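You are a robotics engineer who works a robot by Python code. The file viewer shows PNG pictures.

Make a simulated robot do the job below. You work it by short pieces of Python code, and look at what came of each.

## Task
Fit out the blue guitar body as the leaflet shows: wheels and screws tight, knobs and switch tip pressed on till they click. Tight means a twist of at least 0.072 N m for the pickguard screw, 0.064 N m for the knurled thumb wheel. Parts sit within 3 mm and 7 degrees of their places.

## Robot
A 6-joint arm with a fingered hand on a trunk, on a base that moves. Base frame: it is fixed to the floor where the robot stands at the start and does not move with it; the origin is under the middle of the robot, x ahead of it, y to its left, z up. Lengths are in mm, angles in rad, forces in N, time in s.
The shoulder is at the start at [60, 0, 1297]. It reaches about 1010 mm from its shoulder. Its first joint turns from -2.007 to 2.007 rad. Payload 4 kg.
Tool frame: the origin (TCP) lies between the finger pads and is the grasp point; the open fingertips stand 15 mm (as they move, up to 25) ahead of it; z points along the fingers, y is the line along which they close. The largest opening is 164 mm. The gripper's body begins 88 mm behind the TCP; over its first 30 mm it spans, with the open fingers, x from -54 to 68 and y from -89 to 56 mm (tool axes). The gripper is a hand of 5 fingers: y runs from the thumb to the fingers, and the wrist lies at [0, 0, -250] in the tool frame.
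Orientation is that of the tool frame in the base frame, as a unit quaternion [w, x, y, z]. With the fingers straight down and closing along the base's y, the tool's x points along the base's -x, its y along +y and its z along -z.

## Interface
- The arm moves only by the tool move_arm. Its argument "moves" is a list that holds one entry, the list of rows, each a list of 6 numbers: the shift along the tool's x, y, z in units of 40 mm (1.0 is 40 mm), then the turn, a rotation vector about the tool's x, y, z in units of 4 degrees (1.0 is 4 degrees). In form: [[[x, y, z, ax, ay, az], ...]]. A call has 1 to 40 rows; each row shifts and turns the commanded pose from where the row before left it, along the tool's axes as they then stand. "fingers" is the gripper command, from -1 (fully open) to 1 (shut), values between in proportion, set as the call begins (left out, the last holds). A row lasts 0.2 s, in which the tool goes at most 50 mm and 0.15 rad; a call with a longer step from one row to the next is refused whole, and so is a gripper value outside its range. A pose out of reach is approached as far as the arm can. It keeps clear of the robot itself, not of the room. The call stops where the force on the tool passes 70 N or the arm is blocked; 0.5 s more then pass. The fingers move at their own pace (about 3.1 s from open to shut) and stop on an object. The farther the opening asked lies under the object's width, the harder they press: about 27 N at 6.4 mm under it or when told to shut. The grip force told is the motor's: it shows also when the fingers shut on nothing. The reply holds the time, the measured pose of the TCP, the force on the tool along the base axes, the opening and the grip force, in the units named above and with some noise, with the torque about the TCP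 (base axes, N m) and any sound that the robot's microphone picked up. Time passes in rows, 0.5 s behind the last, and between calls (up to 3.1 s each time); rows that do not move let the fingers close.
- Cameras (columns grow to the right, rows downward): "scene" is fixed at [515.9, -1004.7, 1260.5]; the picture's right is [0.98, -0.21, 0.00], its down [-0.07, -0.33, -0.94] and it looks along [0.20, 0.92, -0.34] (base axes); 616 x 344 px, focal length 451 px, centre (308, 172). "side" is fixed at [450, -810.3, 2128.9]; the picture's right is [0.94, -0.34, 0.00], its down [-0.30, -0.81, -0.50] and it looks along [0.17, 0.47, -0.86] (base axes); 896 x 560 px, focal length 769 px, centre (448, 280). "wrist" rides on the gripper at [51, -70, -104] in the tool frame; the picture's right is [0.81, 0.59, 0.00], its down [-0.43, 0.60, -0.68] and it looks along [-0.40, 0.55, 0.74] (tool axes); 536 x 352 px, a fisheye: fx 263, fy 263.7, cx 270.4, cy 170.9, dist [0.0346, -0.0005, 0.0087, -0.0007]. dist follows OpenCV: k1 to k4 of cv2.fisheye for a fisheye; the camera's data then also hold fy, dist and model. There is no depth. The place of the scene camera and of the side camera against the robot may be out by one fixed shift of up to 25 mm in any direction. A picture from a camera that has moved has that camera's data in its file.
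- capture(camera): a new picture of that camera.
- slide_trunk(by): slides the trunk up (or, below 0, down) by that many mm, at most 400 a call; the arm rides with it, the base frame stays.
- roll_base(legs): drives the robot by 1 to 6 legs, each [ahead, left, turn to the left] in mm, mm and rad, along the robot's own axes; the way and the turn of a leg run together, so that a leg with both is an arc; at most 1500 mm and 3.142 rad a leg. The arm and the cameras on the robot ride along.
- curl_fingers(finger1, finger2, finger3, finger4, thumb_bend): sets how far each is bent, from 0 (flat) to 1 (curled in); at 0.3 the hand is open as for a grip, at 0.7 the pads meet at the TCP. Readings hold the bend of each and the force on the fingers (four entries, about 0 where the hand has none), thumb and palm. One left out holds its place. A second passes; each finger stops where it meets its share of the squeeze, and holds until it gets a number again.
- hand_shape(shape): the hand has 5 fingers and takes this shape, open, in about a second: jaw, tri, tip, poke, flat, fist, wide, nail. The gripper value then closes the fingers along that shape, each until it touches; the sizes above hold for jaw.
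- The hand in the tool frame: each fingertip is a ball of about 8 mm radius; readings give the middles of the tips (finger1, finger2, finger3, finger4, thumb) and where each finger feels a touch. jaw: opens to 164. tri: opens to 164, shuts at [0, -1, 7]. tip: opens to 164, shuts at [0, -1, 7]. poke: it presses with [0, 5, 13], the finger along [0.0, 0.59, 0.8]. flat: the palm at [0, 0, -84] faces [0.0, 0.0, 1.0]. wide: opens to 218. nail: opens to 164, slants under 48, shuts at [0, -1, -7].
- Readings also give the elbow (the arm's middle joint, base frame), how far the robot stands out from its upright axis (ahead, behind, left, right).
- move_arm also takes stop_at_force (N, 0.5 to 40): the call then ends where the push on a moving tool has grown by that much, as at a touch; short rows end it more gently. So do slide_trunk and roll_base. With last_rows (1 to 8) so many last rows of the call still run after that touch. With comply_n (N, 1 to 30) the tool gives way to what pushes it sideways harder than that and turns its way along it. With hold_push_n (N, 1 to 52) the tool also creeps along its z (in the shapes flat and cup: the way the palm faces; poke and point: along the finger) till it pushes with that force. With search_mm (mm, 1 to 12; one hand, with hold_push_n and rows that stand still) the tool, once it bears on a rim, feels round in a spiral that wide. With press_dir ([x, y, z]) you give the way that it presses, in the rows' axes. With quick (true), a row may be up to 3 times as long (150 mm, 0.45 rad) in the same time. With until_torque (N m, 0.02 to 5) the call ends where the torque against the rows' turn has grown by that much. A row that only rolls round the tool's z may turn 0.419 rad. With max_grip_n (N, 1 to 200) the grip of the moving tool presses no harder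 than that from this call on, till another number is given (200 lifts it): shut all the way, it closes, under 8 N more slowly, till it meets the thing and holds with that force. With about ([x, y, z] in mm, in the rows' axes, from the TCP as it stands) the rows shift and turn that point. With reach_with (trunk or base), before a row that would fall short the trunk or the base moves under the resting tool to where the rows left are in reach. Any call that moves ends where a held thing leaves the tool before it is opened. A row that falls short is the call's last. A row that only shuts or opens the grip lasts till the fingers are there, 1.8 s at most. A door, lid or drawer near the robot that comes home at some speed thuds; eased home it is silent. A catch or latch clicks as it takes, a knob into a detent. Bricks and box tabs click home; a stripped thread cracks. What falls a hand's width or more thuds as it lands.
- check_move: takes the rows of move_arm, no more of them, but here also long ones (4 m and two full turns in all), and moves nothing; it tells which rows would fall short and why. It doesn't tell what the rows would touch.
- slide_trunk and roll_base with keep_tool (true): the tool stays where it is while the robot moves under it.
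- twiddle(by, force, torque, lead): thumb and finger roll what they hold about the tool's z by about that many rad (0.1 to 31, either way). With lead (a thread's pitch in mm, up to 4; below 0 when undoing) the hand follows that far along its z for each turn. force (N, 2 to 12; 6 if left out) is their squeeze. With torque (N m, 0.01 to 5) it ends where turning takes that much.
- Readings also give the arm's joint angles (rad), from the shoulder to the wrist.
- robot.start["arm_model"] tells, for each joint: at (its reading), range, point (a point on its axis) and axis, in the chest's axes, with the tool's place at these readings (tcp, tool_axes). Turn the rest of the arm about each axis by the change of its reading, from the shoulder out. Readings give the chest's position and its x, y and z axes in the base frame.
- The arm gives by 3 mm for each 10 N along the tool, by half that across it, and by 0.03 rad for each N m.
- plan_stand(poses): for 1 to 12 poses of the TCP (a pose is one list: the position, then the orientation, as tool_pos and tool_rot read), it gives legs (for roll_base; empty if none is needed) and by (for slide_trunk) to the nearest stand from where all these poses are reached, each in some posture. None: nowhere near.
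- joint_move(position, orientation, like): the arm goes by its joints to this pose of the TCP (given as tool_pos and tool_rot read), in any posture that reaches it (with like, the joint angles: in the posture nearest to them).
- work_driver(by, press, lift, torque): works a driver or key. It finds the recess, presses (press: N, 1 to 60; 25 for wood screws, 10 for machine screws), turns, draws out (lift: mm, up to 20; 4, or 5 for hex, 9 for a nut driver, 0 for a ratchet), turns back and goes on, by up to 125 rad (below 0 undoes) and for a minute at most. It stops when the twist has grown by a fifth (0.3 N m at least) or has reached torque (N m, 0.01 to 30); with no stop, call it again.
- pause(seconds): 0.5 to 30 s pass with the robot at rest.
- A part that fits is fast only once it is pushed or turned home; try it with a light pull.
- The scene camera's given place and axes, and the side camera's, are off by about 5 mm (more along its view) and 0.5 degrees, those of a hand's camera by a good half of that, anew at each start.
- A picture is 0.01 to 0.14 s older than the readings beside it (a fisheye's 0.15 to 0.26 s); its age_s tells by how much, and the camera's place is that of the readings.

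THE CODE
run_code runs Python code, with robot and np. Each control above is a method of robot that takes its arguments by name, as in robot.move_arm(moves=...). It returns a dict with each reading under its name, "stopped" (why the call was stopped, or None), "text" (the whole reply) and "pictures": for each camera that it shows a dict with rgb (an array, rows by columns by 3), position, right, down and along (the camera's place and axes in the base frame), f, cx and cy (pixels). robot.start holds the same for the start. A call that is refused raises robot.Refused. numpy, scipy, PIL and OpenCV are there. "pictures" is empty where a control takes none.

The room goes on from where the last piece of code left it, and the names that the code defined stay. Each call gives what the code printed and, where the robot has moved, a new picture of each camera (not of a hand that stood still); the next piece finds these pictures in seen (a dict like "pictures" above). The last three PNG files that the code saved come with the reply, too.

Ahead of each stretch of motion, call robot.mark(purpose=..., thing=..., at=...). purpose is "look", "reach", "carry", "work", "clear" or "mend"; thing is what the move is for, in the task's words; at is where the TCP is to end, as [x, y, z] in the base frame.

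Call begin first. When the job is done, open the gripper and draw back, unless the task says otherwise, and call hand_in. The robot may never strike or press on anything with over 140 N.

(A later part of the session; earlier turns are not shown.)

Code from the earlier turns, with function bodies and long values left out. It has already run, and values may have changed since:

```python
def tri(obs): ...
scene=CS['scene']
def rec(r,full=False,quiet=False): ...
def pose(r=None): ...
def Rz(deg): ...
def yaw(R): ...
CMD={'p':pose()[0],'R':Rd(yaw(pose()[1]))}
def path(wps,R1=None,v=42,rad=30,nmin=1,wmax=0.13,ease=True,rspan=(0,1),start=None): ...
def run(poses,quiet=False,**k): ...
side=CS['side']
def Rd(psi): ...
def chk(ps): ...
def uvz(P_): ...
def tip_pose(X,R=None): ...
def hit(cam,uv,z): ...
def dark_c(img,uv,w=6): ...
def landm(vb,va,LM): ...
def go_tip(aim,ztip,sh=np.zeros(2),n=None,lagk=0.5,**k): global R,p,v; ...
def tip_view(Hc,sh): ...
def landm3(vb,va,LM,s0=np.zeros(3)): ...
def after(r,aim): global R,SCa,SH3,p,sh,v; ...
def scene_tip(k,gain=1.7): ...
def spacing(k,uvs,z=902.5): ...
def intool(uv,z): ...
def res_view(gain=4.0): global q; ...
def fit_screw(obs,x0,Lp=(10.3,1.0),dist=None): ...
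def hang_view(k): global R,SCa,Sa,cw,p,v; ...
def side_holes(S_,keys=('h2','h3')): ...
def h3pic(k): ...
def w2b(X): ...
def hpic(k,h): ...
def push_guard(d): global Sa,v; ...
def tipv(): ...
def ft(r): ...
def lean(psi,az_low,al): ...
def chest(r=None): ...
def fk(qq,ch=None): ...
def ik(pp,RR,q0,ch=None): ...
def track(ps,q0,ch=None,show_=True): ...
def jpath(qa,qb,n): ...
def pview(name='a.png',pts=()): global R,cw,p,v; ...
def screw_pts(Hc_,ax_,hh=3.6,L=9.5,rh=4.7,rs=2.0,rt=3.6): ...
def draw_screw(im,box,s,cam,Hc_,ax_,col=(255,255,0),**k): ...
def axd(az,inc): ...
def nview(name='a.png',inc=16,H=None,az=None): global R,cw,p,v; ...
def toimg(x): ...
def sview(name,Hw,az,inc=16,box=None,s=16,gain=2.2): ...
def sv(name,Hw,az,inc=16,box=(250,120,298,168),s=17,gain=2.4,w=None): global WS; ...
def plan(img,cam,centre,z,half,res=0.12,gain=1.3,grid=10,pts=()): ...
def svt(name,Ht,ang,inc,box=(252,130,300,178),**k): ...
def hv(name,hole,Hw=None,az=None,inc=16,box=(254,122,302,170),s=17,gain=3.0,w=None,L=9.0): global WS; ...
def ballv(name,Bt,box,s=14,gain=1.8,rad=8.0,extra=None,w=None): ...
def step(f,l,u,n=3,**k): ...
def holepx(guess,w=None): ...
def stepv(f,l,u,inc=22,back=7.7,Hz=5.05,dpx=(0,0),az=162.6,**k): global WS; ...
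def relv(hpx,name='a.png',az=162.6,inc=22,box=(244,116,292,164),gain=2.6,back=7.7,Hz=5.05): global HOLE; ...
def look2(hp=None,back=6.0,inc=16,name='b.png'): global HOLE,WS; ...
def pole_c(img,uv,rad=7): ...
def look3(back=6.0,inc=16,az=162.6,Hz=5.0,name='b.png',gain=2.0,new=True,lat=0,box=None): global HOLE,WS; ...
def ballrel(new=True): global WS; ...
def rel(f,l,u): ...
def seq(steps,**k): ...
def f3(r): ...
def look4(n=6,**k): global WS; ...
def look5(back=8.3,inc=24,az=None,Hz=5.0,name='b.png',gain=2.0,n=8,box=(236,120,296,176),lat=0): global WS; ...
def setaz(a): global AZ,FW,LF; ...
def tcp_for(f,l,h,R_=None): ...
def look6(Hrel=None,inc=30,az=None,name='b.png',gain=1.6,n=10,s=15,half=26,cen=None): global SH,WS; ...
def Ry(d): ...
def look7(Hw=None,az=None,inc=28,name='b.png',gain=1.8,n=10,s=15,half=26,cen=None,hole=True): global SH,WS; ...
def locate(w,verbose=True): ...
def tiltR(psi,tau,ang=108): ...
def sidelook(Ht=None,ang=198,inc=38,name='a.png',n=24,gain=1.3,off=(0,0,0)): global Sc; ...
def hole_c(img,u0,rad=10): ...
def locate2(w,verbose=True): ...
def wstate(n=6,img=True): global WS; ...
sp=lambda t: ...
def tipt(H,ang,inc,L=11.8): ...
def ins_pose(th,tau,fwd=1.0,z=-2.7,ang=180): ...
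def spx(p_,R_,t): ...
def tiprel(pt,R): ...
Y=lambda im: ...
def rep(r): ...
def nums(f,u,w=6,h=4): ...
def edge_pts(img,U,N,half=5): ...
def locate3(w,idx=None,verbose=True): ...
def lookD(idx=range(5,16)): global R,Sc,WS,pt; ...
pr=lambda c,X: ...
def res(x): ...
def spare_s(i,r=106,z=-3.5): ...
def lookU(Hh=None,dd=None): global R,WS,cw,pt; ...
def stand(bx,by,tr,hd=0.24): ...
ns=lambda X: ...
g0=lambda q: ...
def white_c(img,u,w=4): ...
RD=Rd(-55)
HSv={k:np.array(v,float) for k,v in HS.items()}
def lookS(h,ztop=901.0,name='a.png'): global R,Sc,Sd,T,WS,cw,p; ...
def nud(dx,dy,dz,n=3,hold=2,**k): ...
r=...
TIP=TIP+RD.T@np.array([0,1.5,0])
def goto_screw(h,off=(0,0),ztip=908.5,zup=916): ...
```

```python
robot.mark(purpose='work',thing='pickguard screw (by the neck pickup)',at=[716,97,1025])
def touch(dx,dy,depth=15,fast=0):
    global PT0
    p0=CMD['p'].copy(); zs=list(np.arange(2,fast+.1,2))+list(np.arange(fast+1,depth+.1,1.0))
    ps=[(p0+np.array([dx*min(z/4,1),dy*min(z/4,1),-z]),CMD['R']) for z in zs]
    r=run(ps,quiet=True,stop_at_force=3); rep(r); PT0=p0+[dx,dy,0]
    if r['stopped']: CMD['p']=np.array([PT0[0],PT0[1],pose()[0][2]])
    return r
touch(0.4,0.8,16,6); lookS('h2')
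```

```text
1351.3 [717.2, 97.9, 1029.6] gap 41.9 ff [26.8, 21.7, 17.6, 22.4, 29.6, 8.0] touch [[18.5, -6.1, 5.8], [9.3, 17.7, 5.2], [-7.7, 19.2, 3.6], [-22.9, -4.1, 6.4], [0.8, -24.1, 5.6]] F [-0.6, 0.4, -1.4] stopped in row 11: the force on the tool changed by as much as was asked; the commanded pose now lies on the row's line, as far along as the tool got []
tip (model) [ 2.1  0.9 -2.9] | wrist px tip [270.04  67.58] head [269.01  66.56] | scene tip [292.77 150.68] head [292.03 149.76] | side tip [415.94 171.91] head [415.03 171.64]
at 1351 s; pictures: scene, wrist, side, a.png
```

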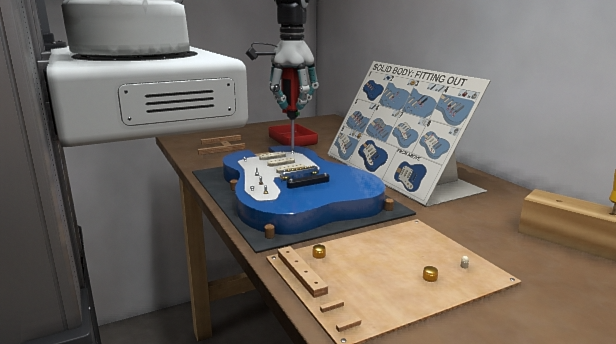

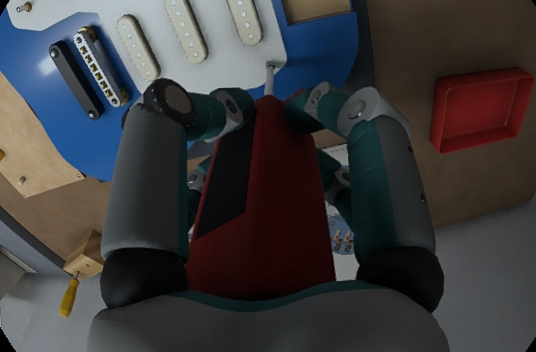

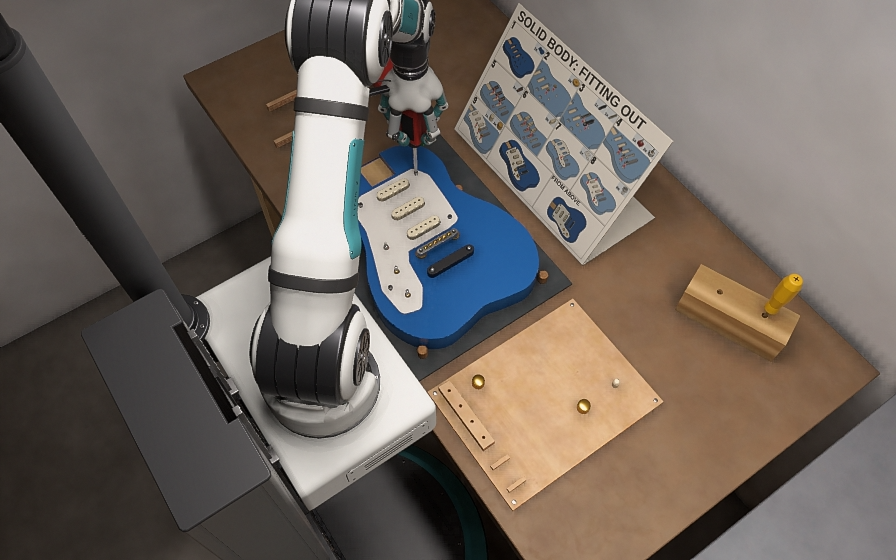

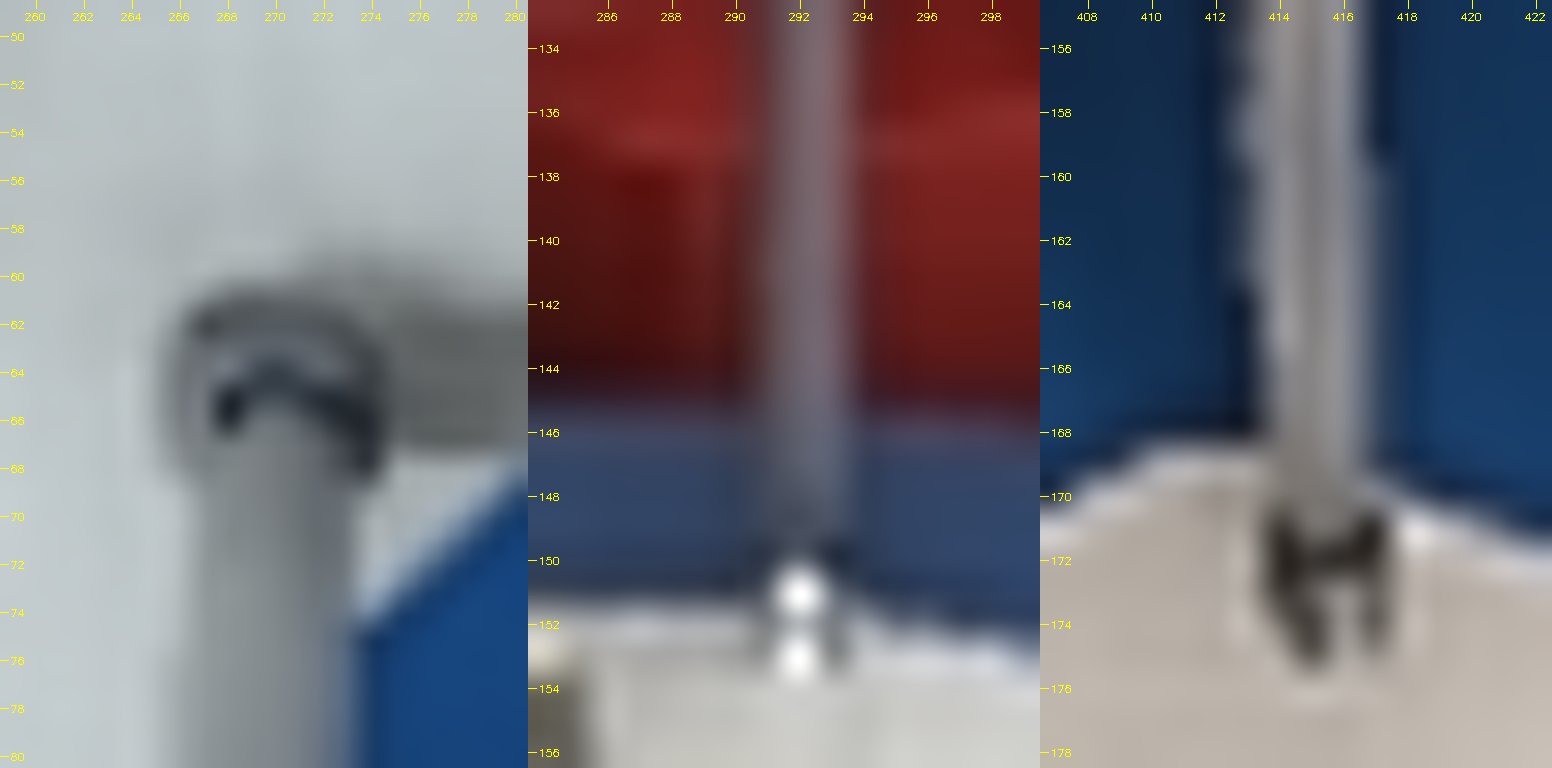

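```python
def short(r): print(r['t'],r['tool_pos'],'F',r['wrist_force'],'M',r['wrist_torque'],r['stopped'],[l for l in r['text'].split('\n') if any(w in l for w in('sound','hear','mean','went','click','crack'))])
def lift_off(mm=17):
    k=mm/40/3
    r=rec(robot.move_arm(moves=[[[0,0,-k,0,0,0]]*3]),quiet=True); short(r); CMD['p']=pose()[0]; return r
def drive(name):
    global TW
    r=rec(robot.move_arm(moves=[[[0,0,0,0,0,0]]*8],hold_push_n=15),quiet=True); short(r)
    r=rec(robot.move_arm(moves=[[[0,0,0,0,0,0.02]]*40],until_torque=0.1),quiet=True); short(r); TW=r
    if r['stopped'] or r['wrist_torque'][2]>0.1:
        robot.mark(purpose='clear',thing=name,at=[round(x) for x in np.array(r['tool_pos'])+[0,0,15]])
        lift_off(); return True
    return False
ok=drive('pickguard screw (by the neck pickup)'); print(ok, yaw(pose()[1]))
if ok: lookS('h2',ztop=896.5)
```

```text
1353.3 [714.5, 98.6, 1028.0] F [-1.5, -0.4, 9.3] M [-0.15, 0.14, 0.02] None ['mean force: [-0.9, -0.67, 9.51]']
1356.9 [715.2, 96.9, 1024.5] F [-0.8, -0.2, -1.6] M [-0.04, -0.01, 0.06] stopped in row 16: the torque grew by the amount asked; the commanded pose is now the measured one []
1357.9 [714.7, 98.3, 1041.7] F [0.1, 0.6, -3.5] M [0.01, -0.02, -0.03] None []
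True -55.94888216672471
tip (model) [ 0.9   1.49 13.71] | wrist px tip [270.04  67.58] head [268.46  61.95] | scene tip [292.23 146.17] head [292.04 151.42] | side tip [415.06 168.05] head [415.11 173.04]
at 1358 s; pictures: scene, wrist, side, a.png
```

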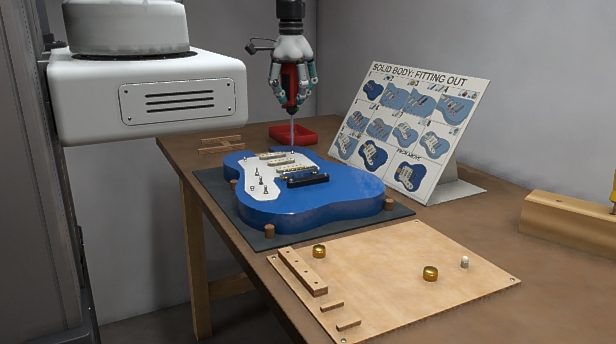

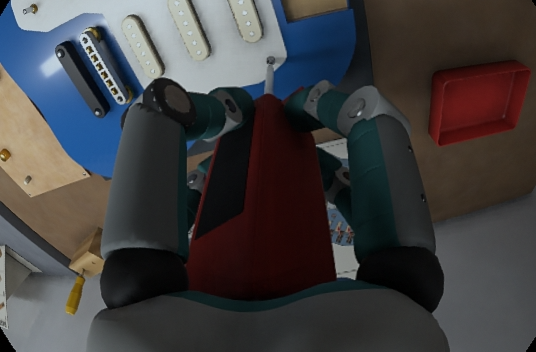

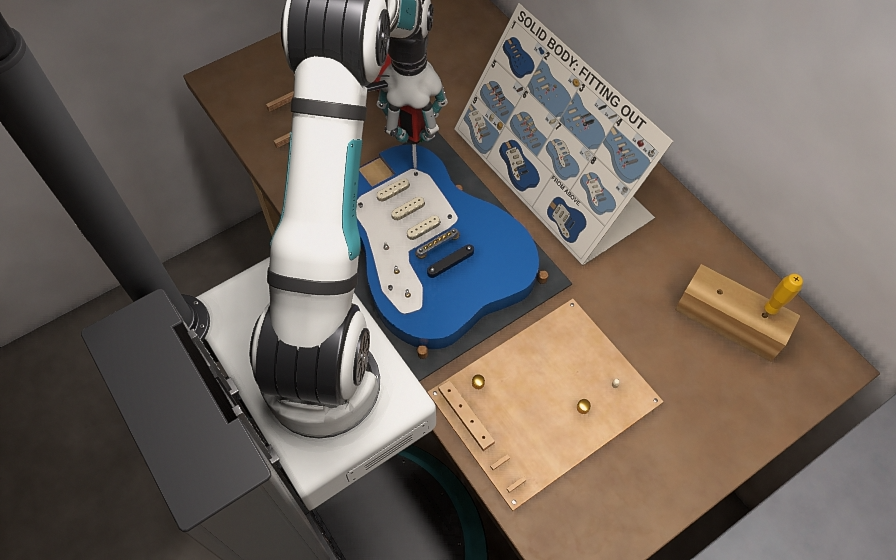

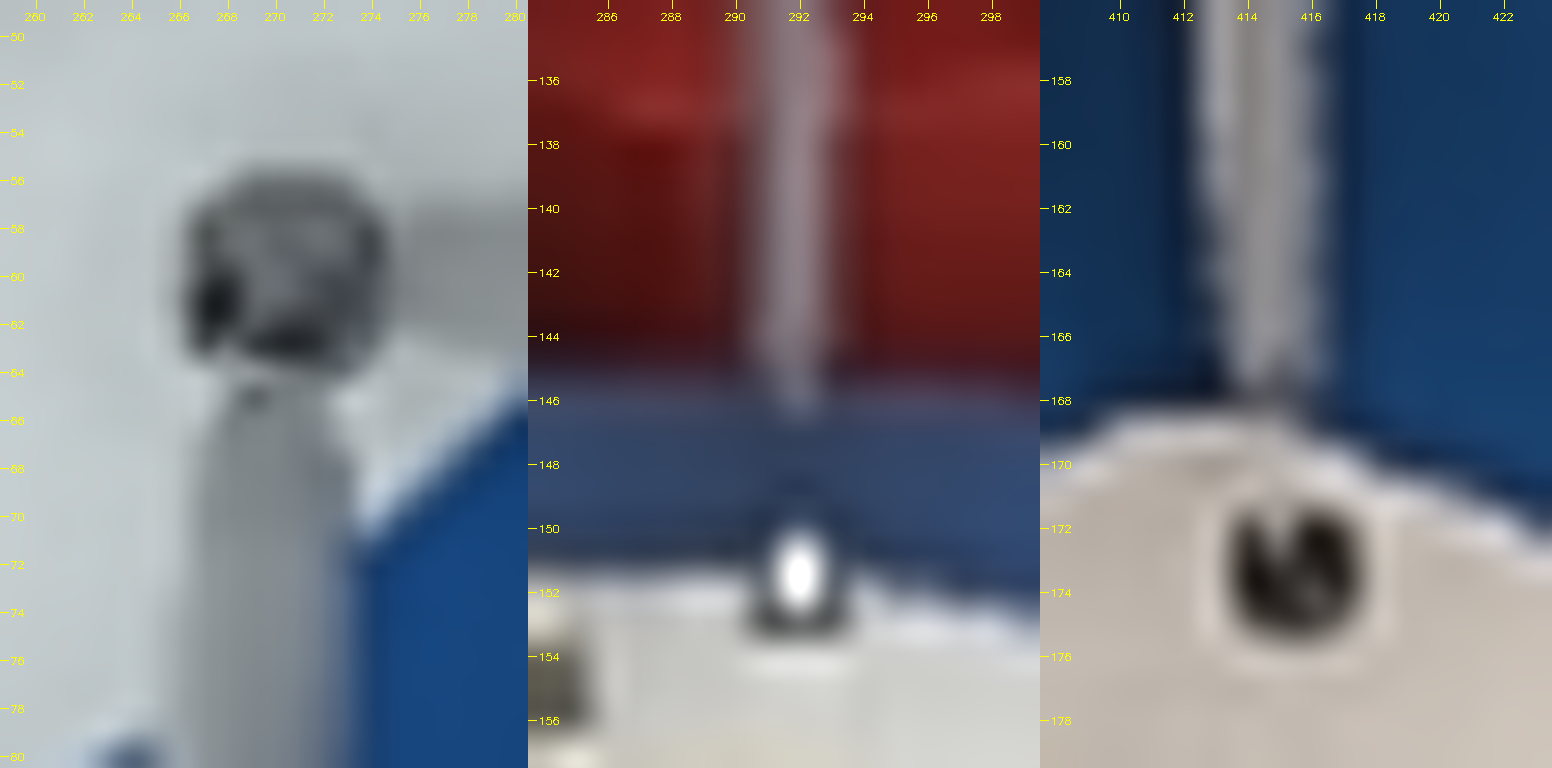

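```python
robot.mark(purpose='carry',thing='red electric driver, to the pickguard screw at the near neck corner',at=[590,60,1040])
goto_screw('h1',off=(0.2,0.8)); lookS('h1')
```

```text
1360.3 [589.7, 64.3, 1039.5] gap 41.8 ff [26.6, 21.6, 18.2, 25.3, 30.3, 6.9] touch [[18.4, -7.2, 5.9], [11.8, 16.7, 4.7], [-7.3, 19.2, 2.4], [-23.2, -5.3, 6.6], [0.2, -23.4, 6.1]] F [0.6, -0.9, -3.5] None []
tip (model) [1.76 3.66 7.01] | wrist px tip [270.04  67.58] head [266.15  63.5 ] | scene tip [244.99 153.89] head [244.54 157.09] | side tip [359.45 199.58] head [359.48 203.42]
at 1360 s; pictures: scene, wrist, side, a.png
```

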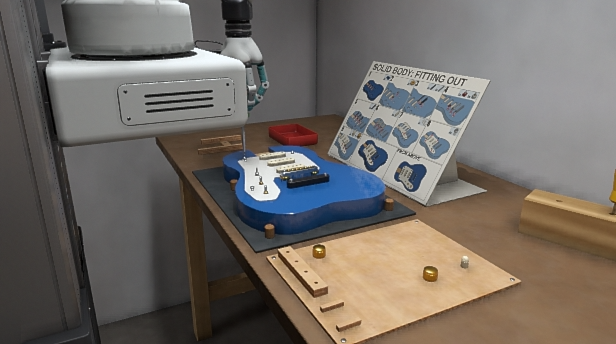

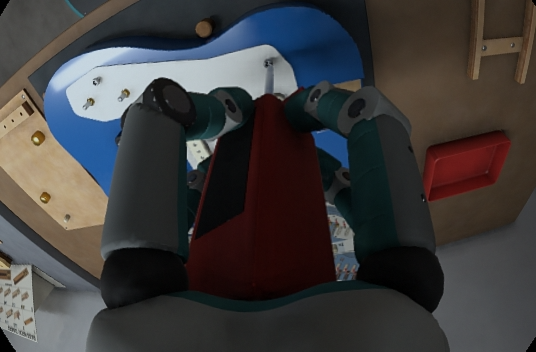

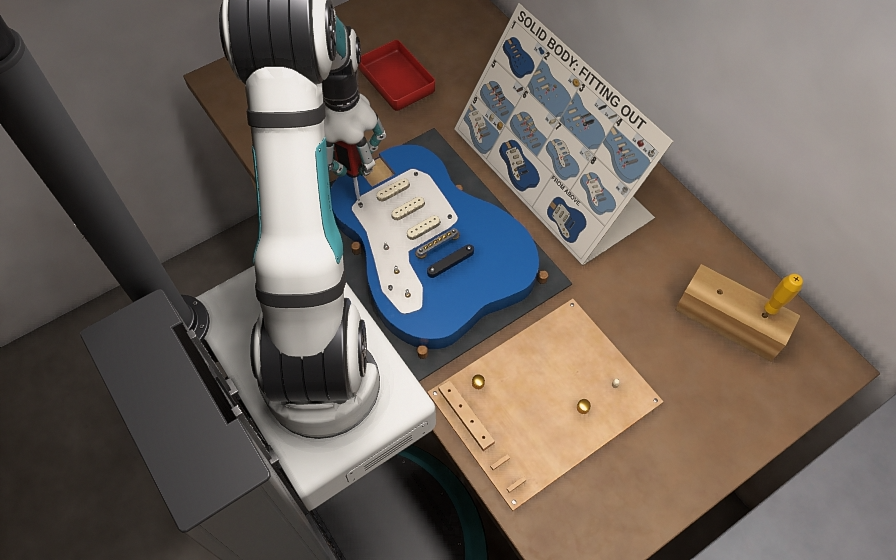

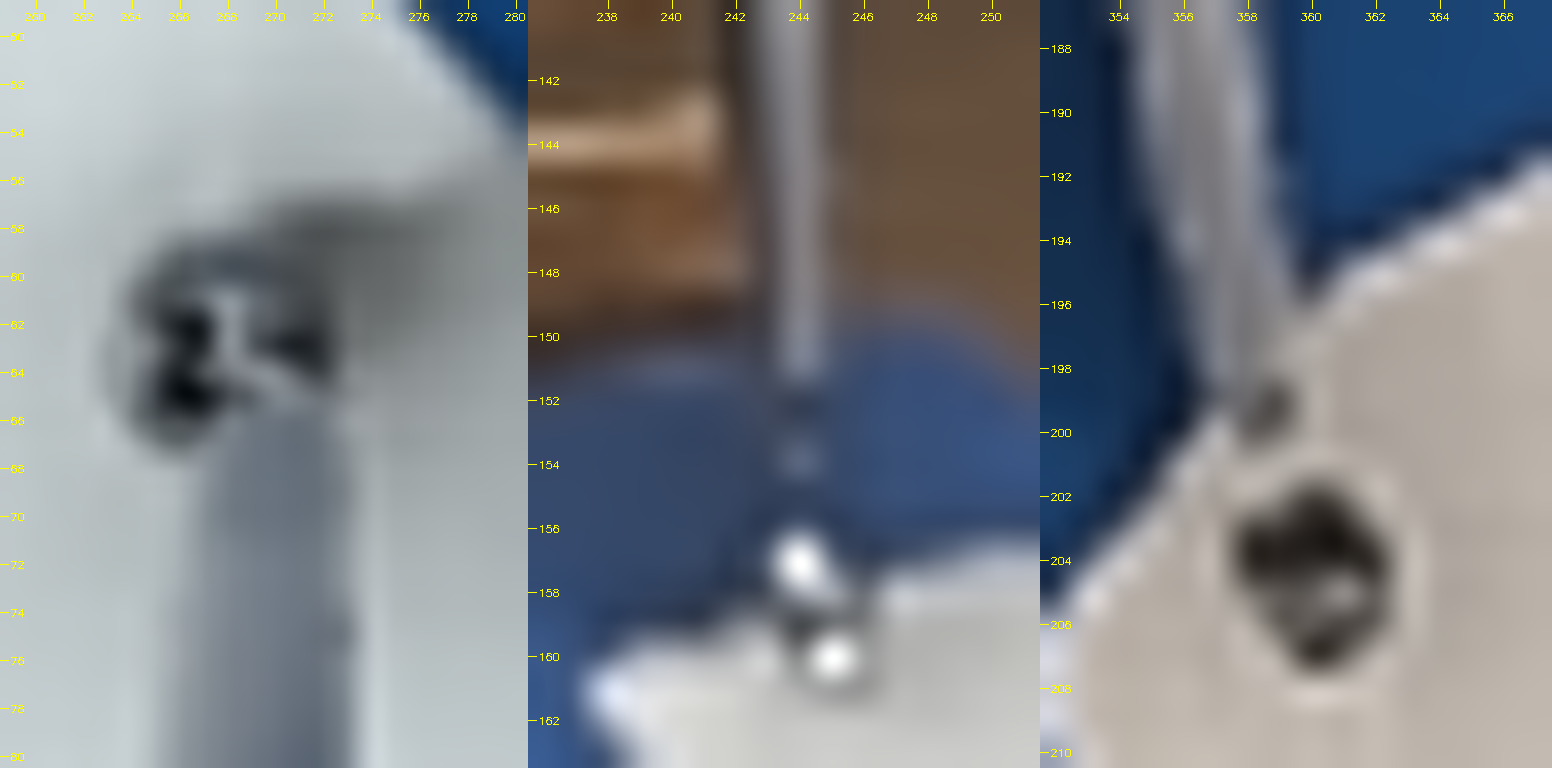

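```python
robot.mark(purpose='reach',thing='pickguard screw (near neck corner)',at=[590,61,1030])
r=nud(1.1,-2.0,-4.0); lookS('h1')
```

```text
1361.4 [589.9, 61.5, 1036.0] F [-0.7, -0.2, -3.3] M [0.01, -0.03, 0.02] palm 6.6 None ['mean force: [0.18, 0.2, -3.58]']
tip (model) [1.96 0.86 3.51] | wrist px tip [270.04  67.58] head [269.05  64.43] | scene tip [245.24 155.57] head [244.54 157.09] | side tip [360.14 201.73] head [359.48 203.42]
at 1361 s; pictures: scene, wrist, side, a.png
```

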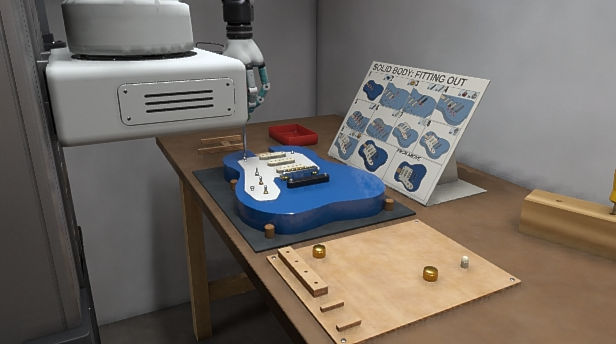

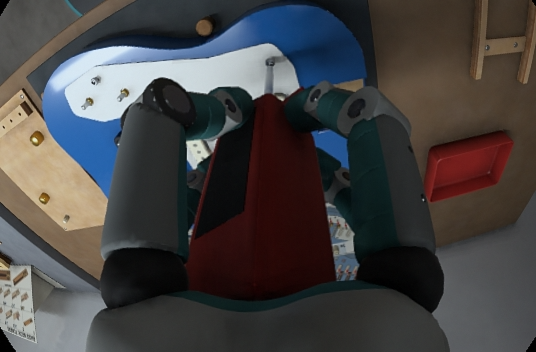

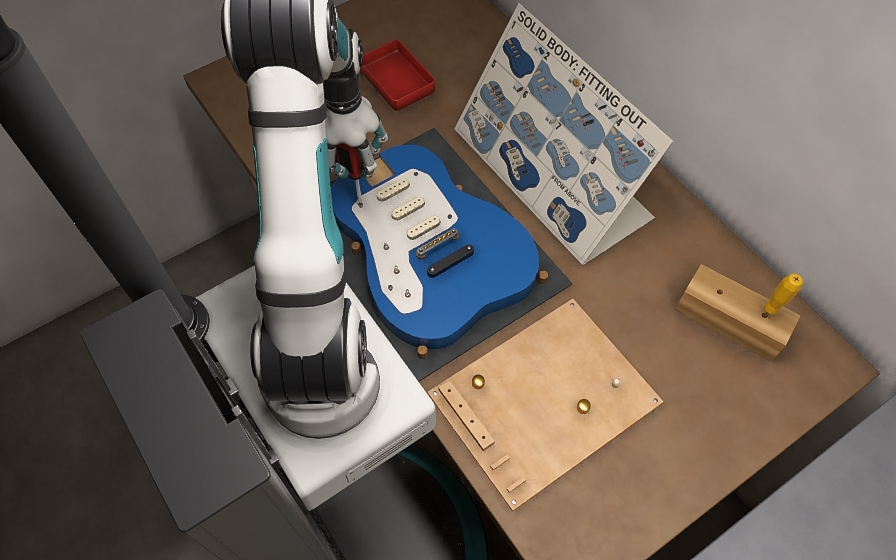

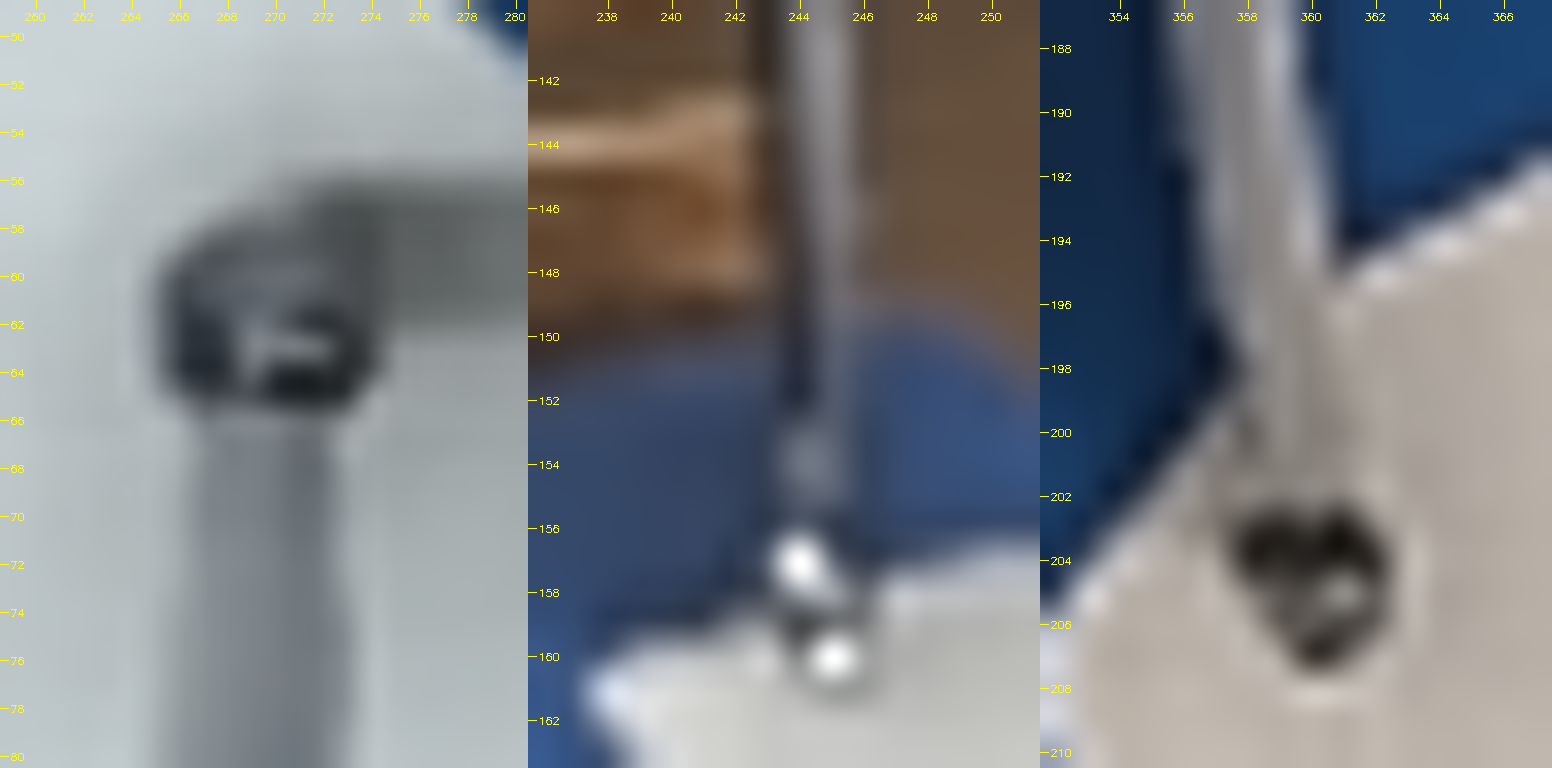

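```python
robot.mark(purpose='work',thing='pickguard screw (near neck corner)',at=[590,61,1025])
touch(-0.2,0,11,0); lookS('h1')
```

```text
1363.3 [589.8, 60.2, 1031.0] gap 41.7 ff [26.9, 21.6, 18.7, 25.4, 30.9, 6.7] touch [[18.4, -6.6, 6.0], [11.3, 17.4, 5.1], [-7.6, 18.8, 3.4], [-23.0, -4.4, 5.9], [-0.6, -24.2, 6.4]] F [-0.3, -0.1, -2.2] stopped in row 7: the force on the tool changed by as much as was asked; the commanded pose now lies on the row's line, as far along as the tool got []
tip (model) [ 1.62 -0.32 -1.49] | wrist px tip [270.04  67.58] head [270.31  66.52] | scene tip [245.24 157.66] head [244.54 157.09] | side tip [360.41 203.76] head [359.48 203.42]
at 1363 s; pictures: scene, wrist, side, a.png
```

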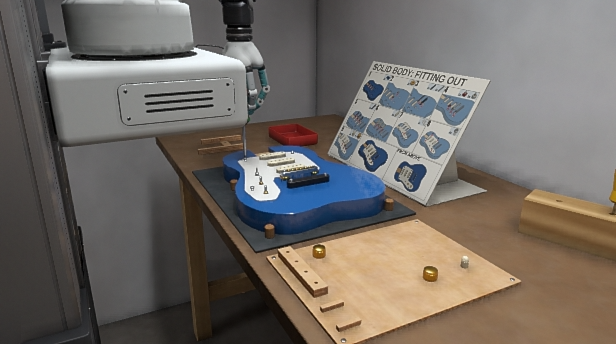

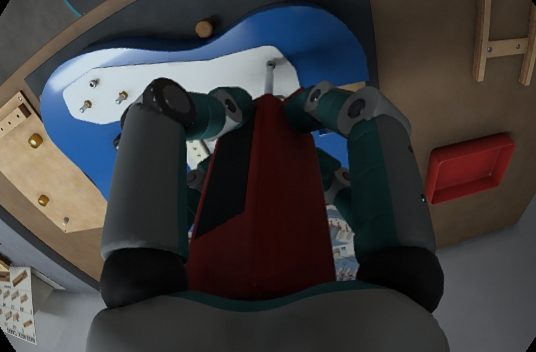

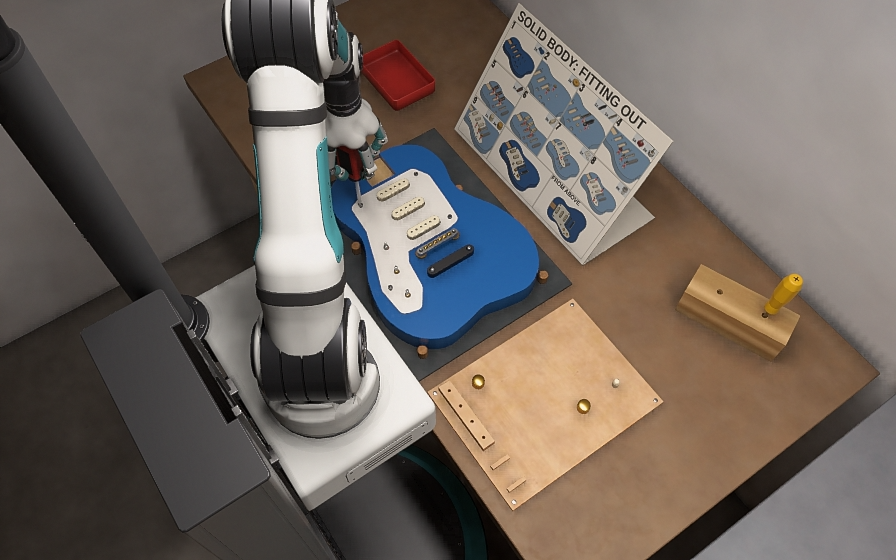

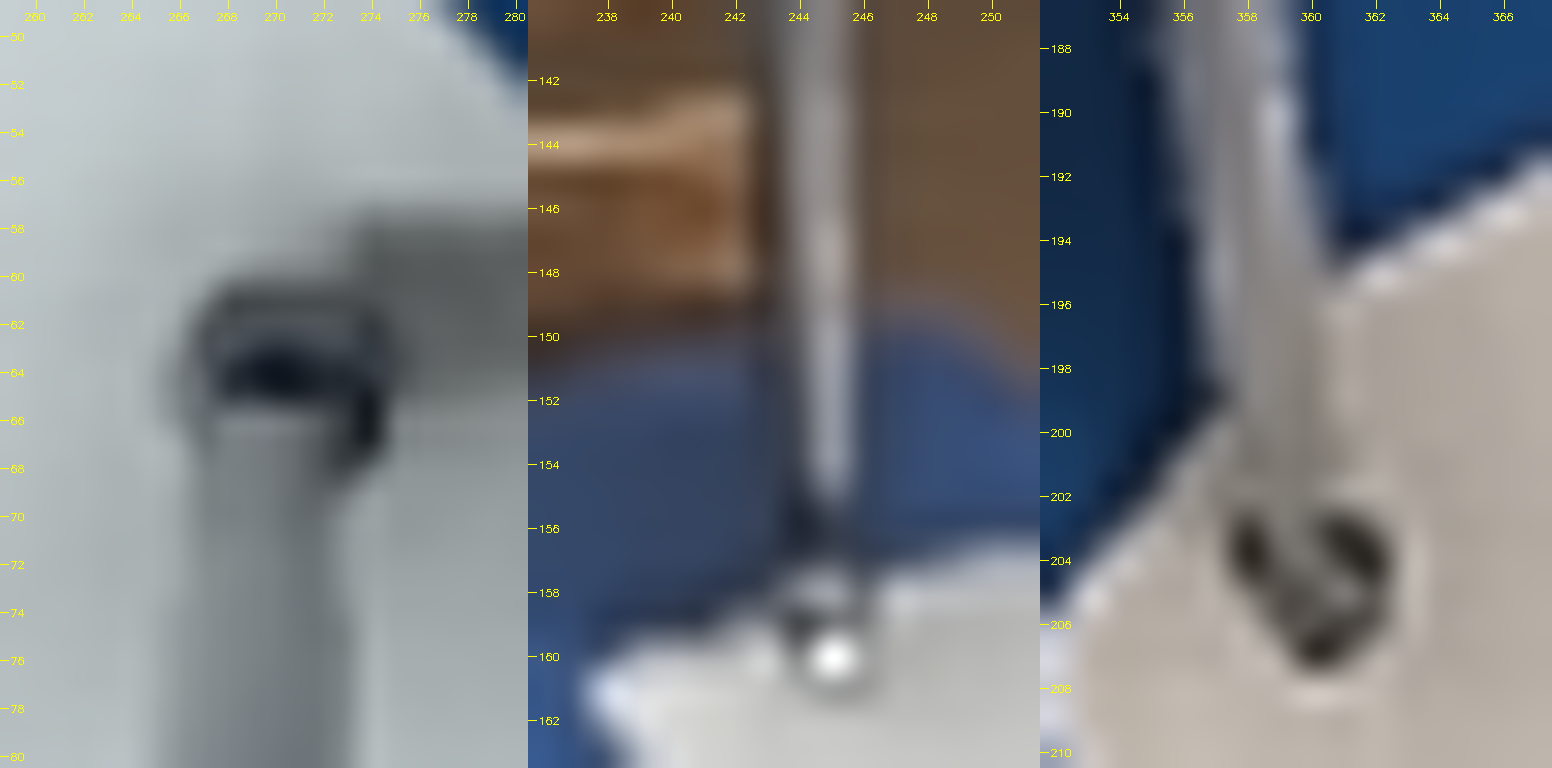

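```python
def drive(name,tq=0.13):
    global TW
    r=rec(robot.move_arm(moves=[[[0,0,0,0,0,0]]*9],hold_push_n=15),quiet=True); short(r)
    r=rec(robot.move_arm(moves=[[[0,0,0,0,0,0.02]]*32],until_torque=tq),quiet=True); short(r); TW=r
    if r['stopped'] or r['wrist_torque'][2]>0.1:
        robot.mark(purpose='clear',thing=name,at=[round(x) for x in np.array(r['tool_pos'])+[0,0,15]])
        lift_off(); return True
    return False
ok=drive('pickguard screw (near neck corner)'); print(ok, yaw(pose()[1]))
if ok: lookS('h1',ztop=896.5)
```

```text
1365.4 [590.7, 61.3, 1027.2] F [-0.5, 0.6, 9.5] M [0.0, 0.03, 0.01] None ['mean force: [-0.63, 0.32, 9.39]']
1368.8 [589.4, 61.1, 1026.1] F [-1.0, 0.1, -1.4] M [0.0, 0.05, 0.0] stopped in row 15: the torque grew by the amount asked; the commanded pose is now the measured one []
1369.9 [590.0, 61.1, 1042.2] F [0.2, -0.2, -3.1] M [0.04, 0.01, -0.01] None []
True -56.81879069405508
tip (model) [ 1.94  0.79 14.21] | wrist px tip [270.04  67.58] head [269.06  60.8 ] | scene tip [245.12 153.18] head [244.62 158.82] | side tip [359.84 199.86] head [359.7  204.77]
at 1370 s; pictures: scene, wrist, side, a.png
```

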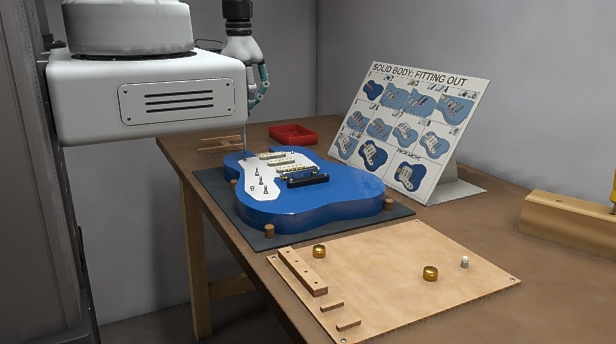

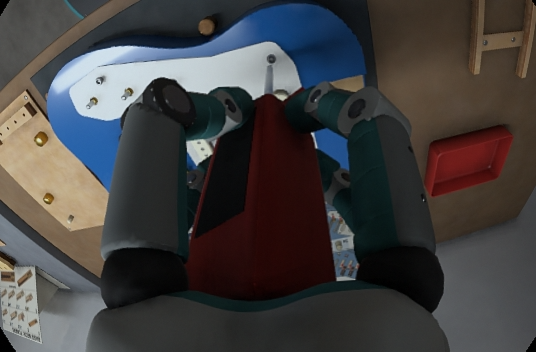

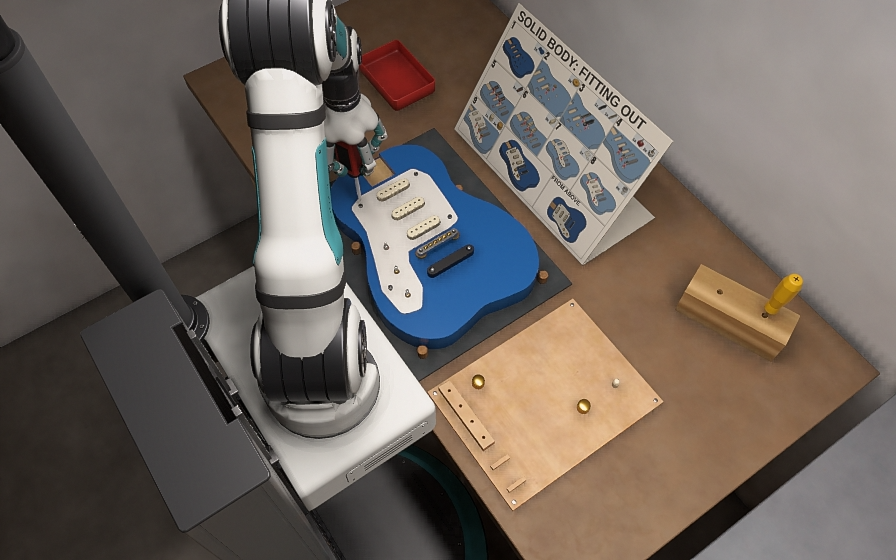

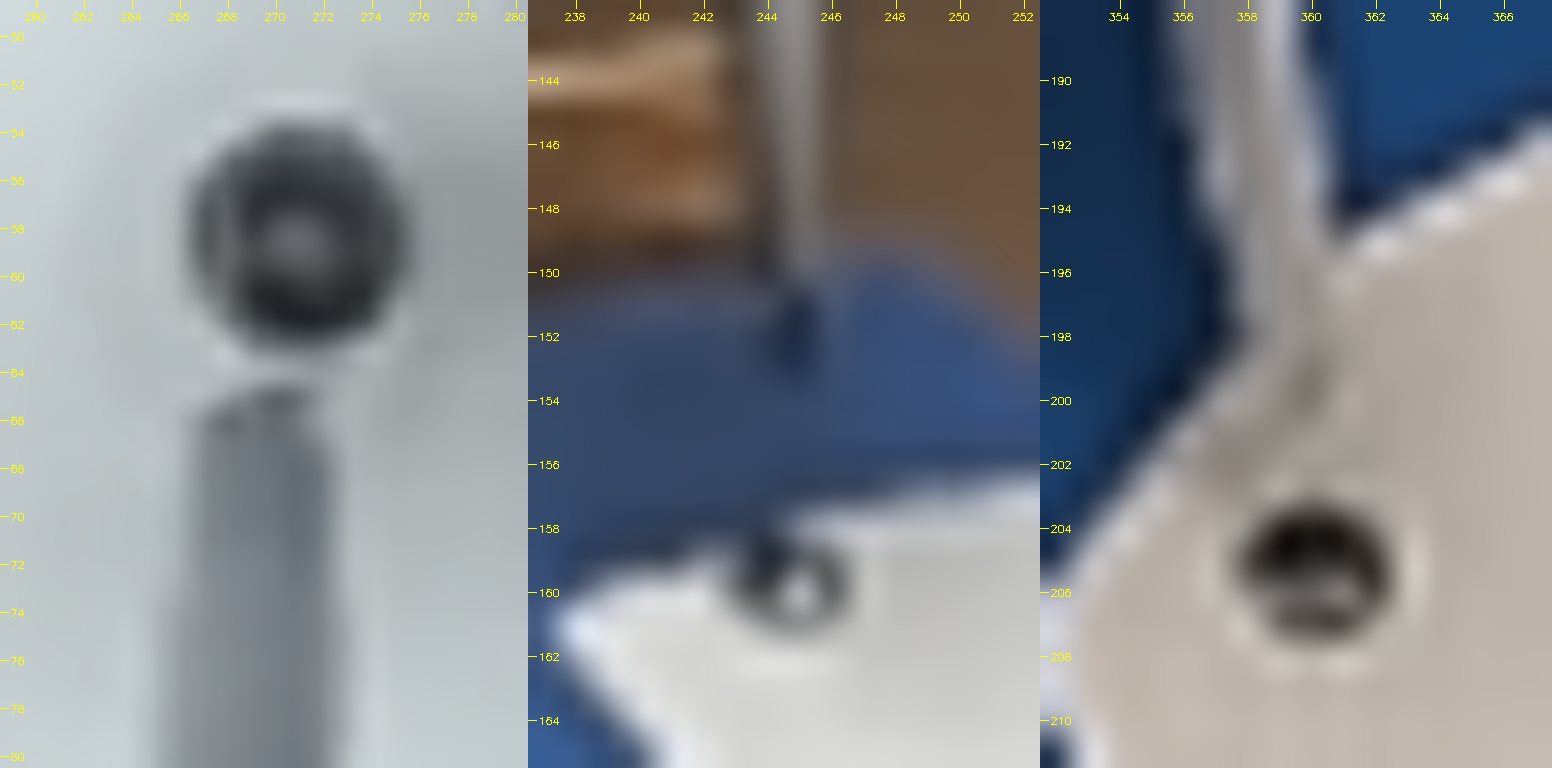

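```python
for z in (1150,1190): print([np.round(hit(side,np.array(u,float),z)) for u in [(316,238),(437,412),(197,297)]])
print(tri([(side,np.array([437.,415])),(scene,np.array([243.,62]))]))
for psi in (-55,-90):
    tgt=tip_pose(np.r_[HSv['h4'][:2],908.5],Rd(psi)); p0=CMD['p'].copy()
    ps=path([[p0[0],p0[1],1052],[tgt[0],tgt[1],1052],tgt,tgt-[0,0,18]],Rd(psi),v=24,rad=12); chk(ps)
    print(tgt+Rd(psi)@np.array([51,-70,-104]))
```

```text
[array([ 480., -155., 1150.]), array([ 558., -475., 1150.]), array([ 294., -195., 1150.])]
[array([ 479., -183., 1190.]), array([ 554., -489., 1190.]), array([ 300., -220., 1190.])]
[ 552.37 -492.77 1190.  ]
every row is in reach
fingertips at the last pose, as now bent (base frame): [[562.0, -117.0, 1014.0], [594.0, -113.0, 1015.0], [603.0, -126.0, 1017.0], [592.0, -158.0, 1014.0], [556.0, -149.0, 1013.0]]
[ 499.99 -131.76 1144.  ]
every row is in reach
fingertips at the last pose, as now bent (base frame): [[575.0, -109.0, 1014.0], [603.0, -124.0, 1015.0], [604.0, -140.0, 1017.0], [576.0, -160.0, 1013.0], [552.0, -132.0, 1013.0]]
[ 516.98  -81.91 1144.  ]
at 1370 s; pictures: scene, wrist, side
```

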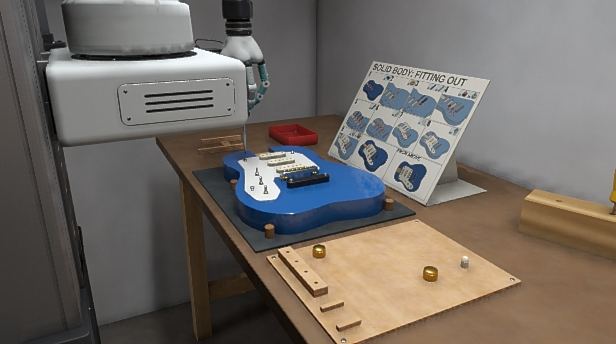

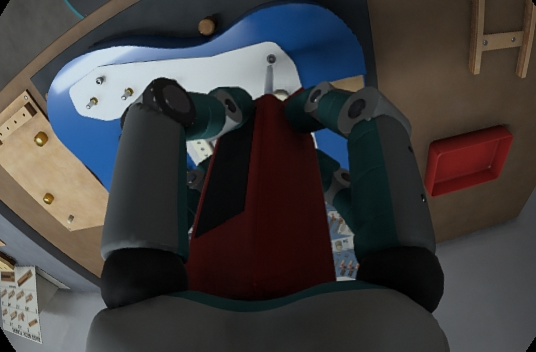

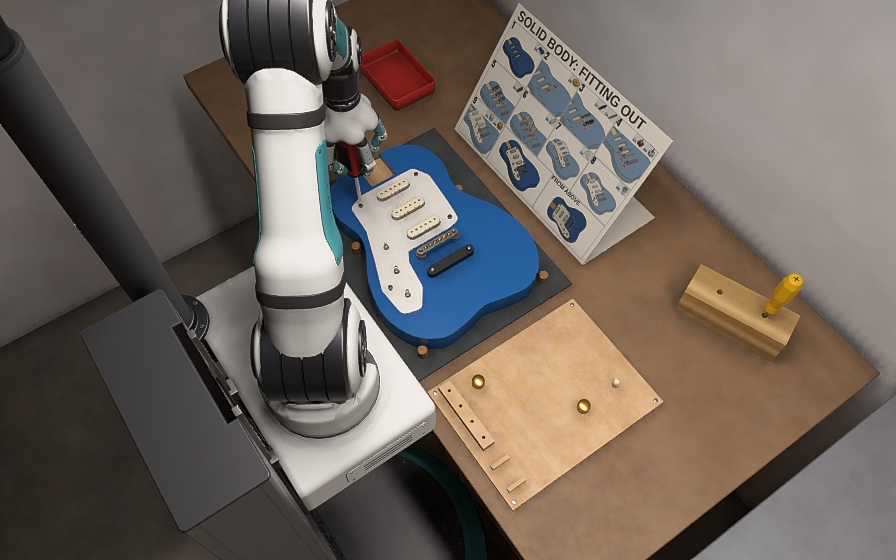

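```python
RD=Rd(-70)
robot.mark(purpose='carry',thing='red electric driver, to the pickguard screw by the pots',at=[588,-134,1040])
goto_screw('h4',off=(1.2,0.6),zup=921); lookS('h4')
```

```text
1372.5 [581.1, -133.2, 1038.4] gap 41.9 ff [25.3, 20.8, 18.3, 23.9, 28.8, 6.5] touch [[18.9, -6.8, 6.2], [9.5, 17.0, 5.0], [-6.3, 18.3, 2.7], [-23.3, -4.4, 6.5], [0.9, -24.1, 5.4]] F [-0.2, -0.4, -3.3] None []
tip (model) [-4.71  1.21  5.91] | wrist px tip [270.04  67.58] head [270.27  70.12] | scene tip [249.13 182.82] head [251.58 185.52] | side tip [386.45 284.66] head [389.35 286.04]
at 1373 s; pictures: scene, wrist, side, a.png
```

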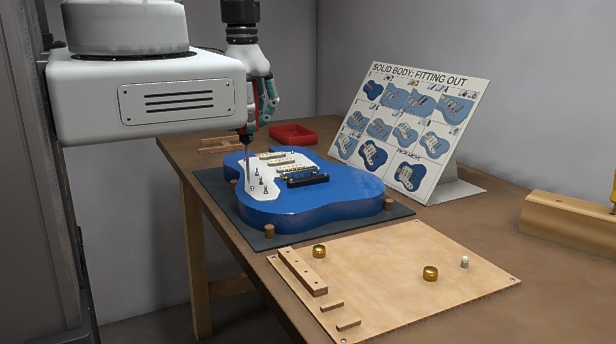

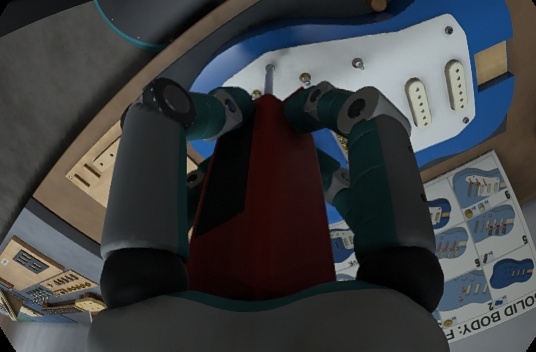

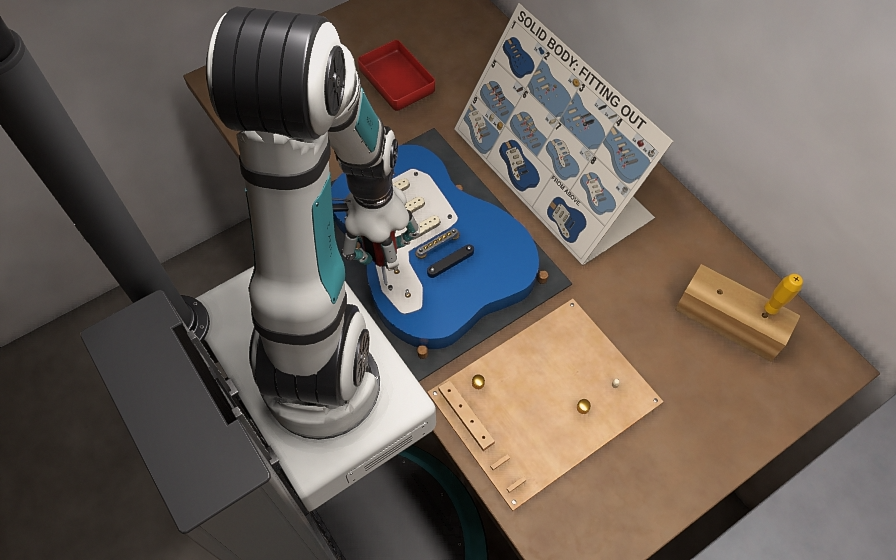

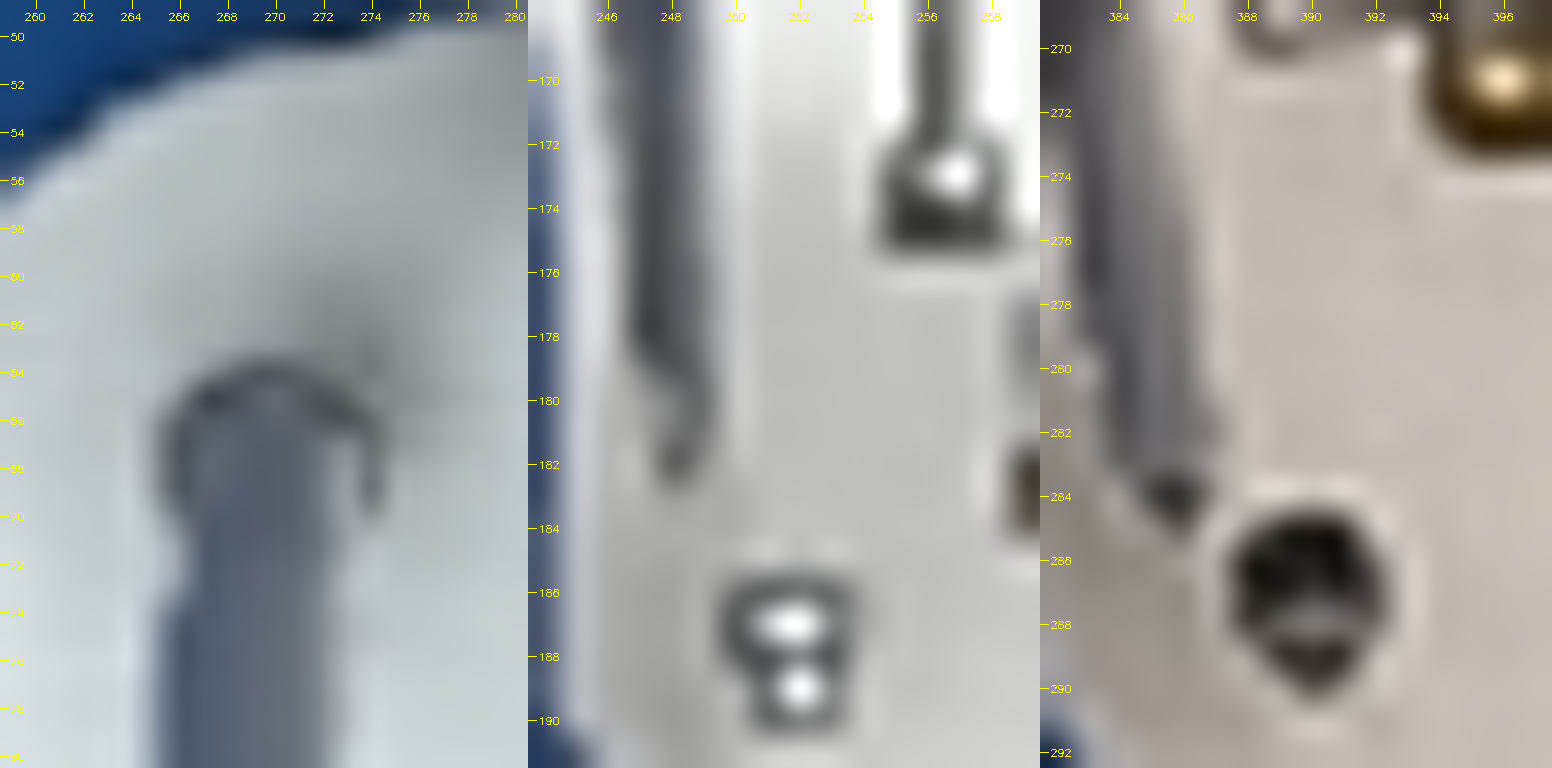

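```python
dy_=yaw(pose()[1])-yaw(CMD['R']); print(dy_); CMD['R']=Rz(dy_)@CMD['R']; RD=CMD['R']
robot.mark(purpose='reach',thing='pickguard screw (by the pots)',at=[588,-134,1030])
r=nud(6.4,-1.9,-2.8,n=4); lookS('h4')
```

```text
-1.6101692362919806
1374.0 [587.1, -135.5, 1033.9] F [-0.6, -0.3, -4.0] M [0.02, -0.01, 0.03] palm 6.4 None ['mean force: [0.0, 0.07, -3.45]']
tip (model) [ 1.14 -1.3   1.41] | wrist px tip [270.04  67.58] head [270.97  65.61] | scene tip [252.17 185.07] head [251.58 185.52] | side tip [390.12 286.06] head [389.35 286.04]
at 1374 s; pictures: scene, wrist, side, a.png
```

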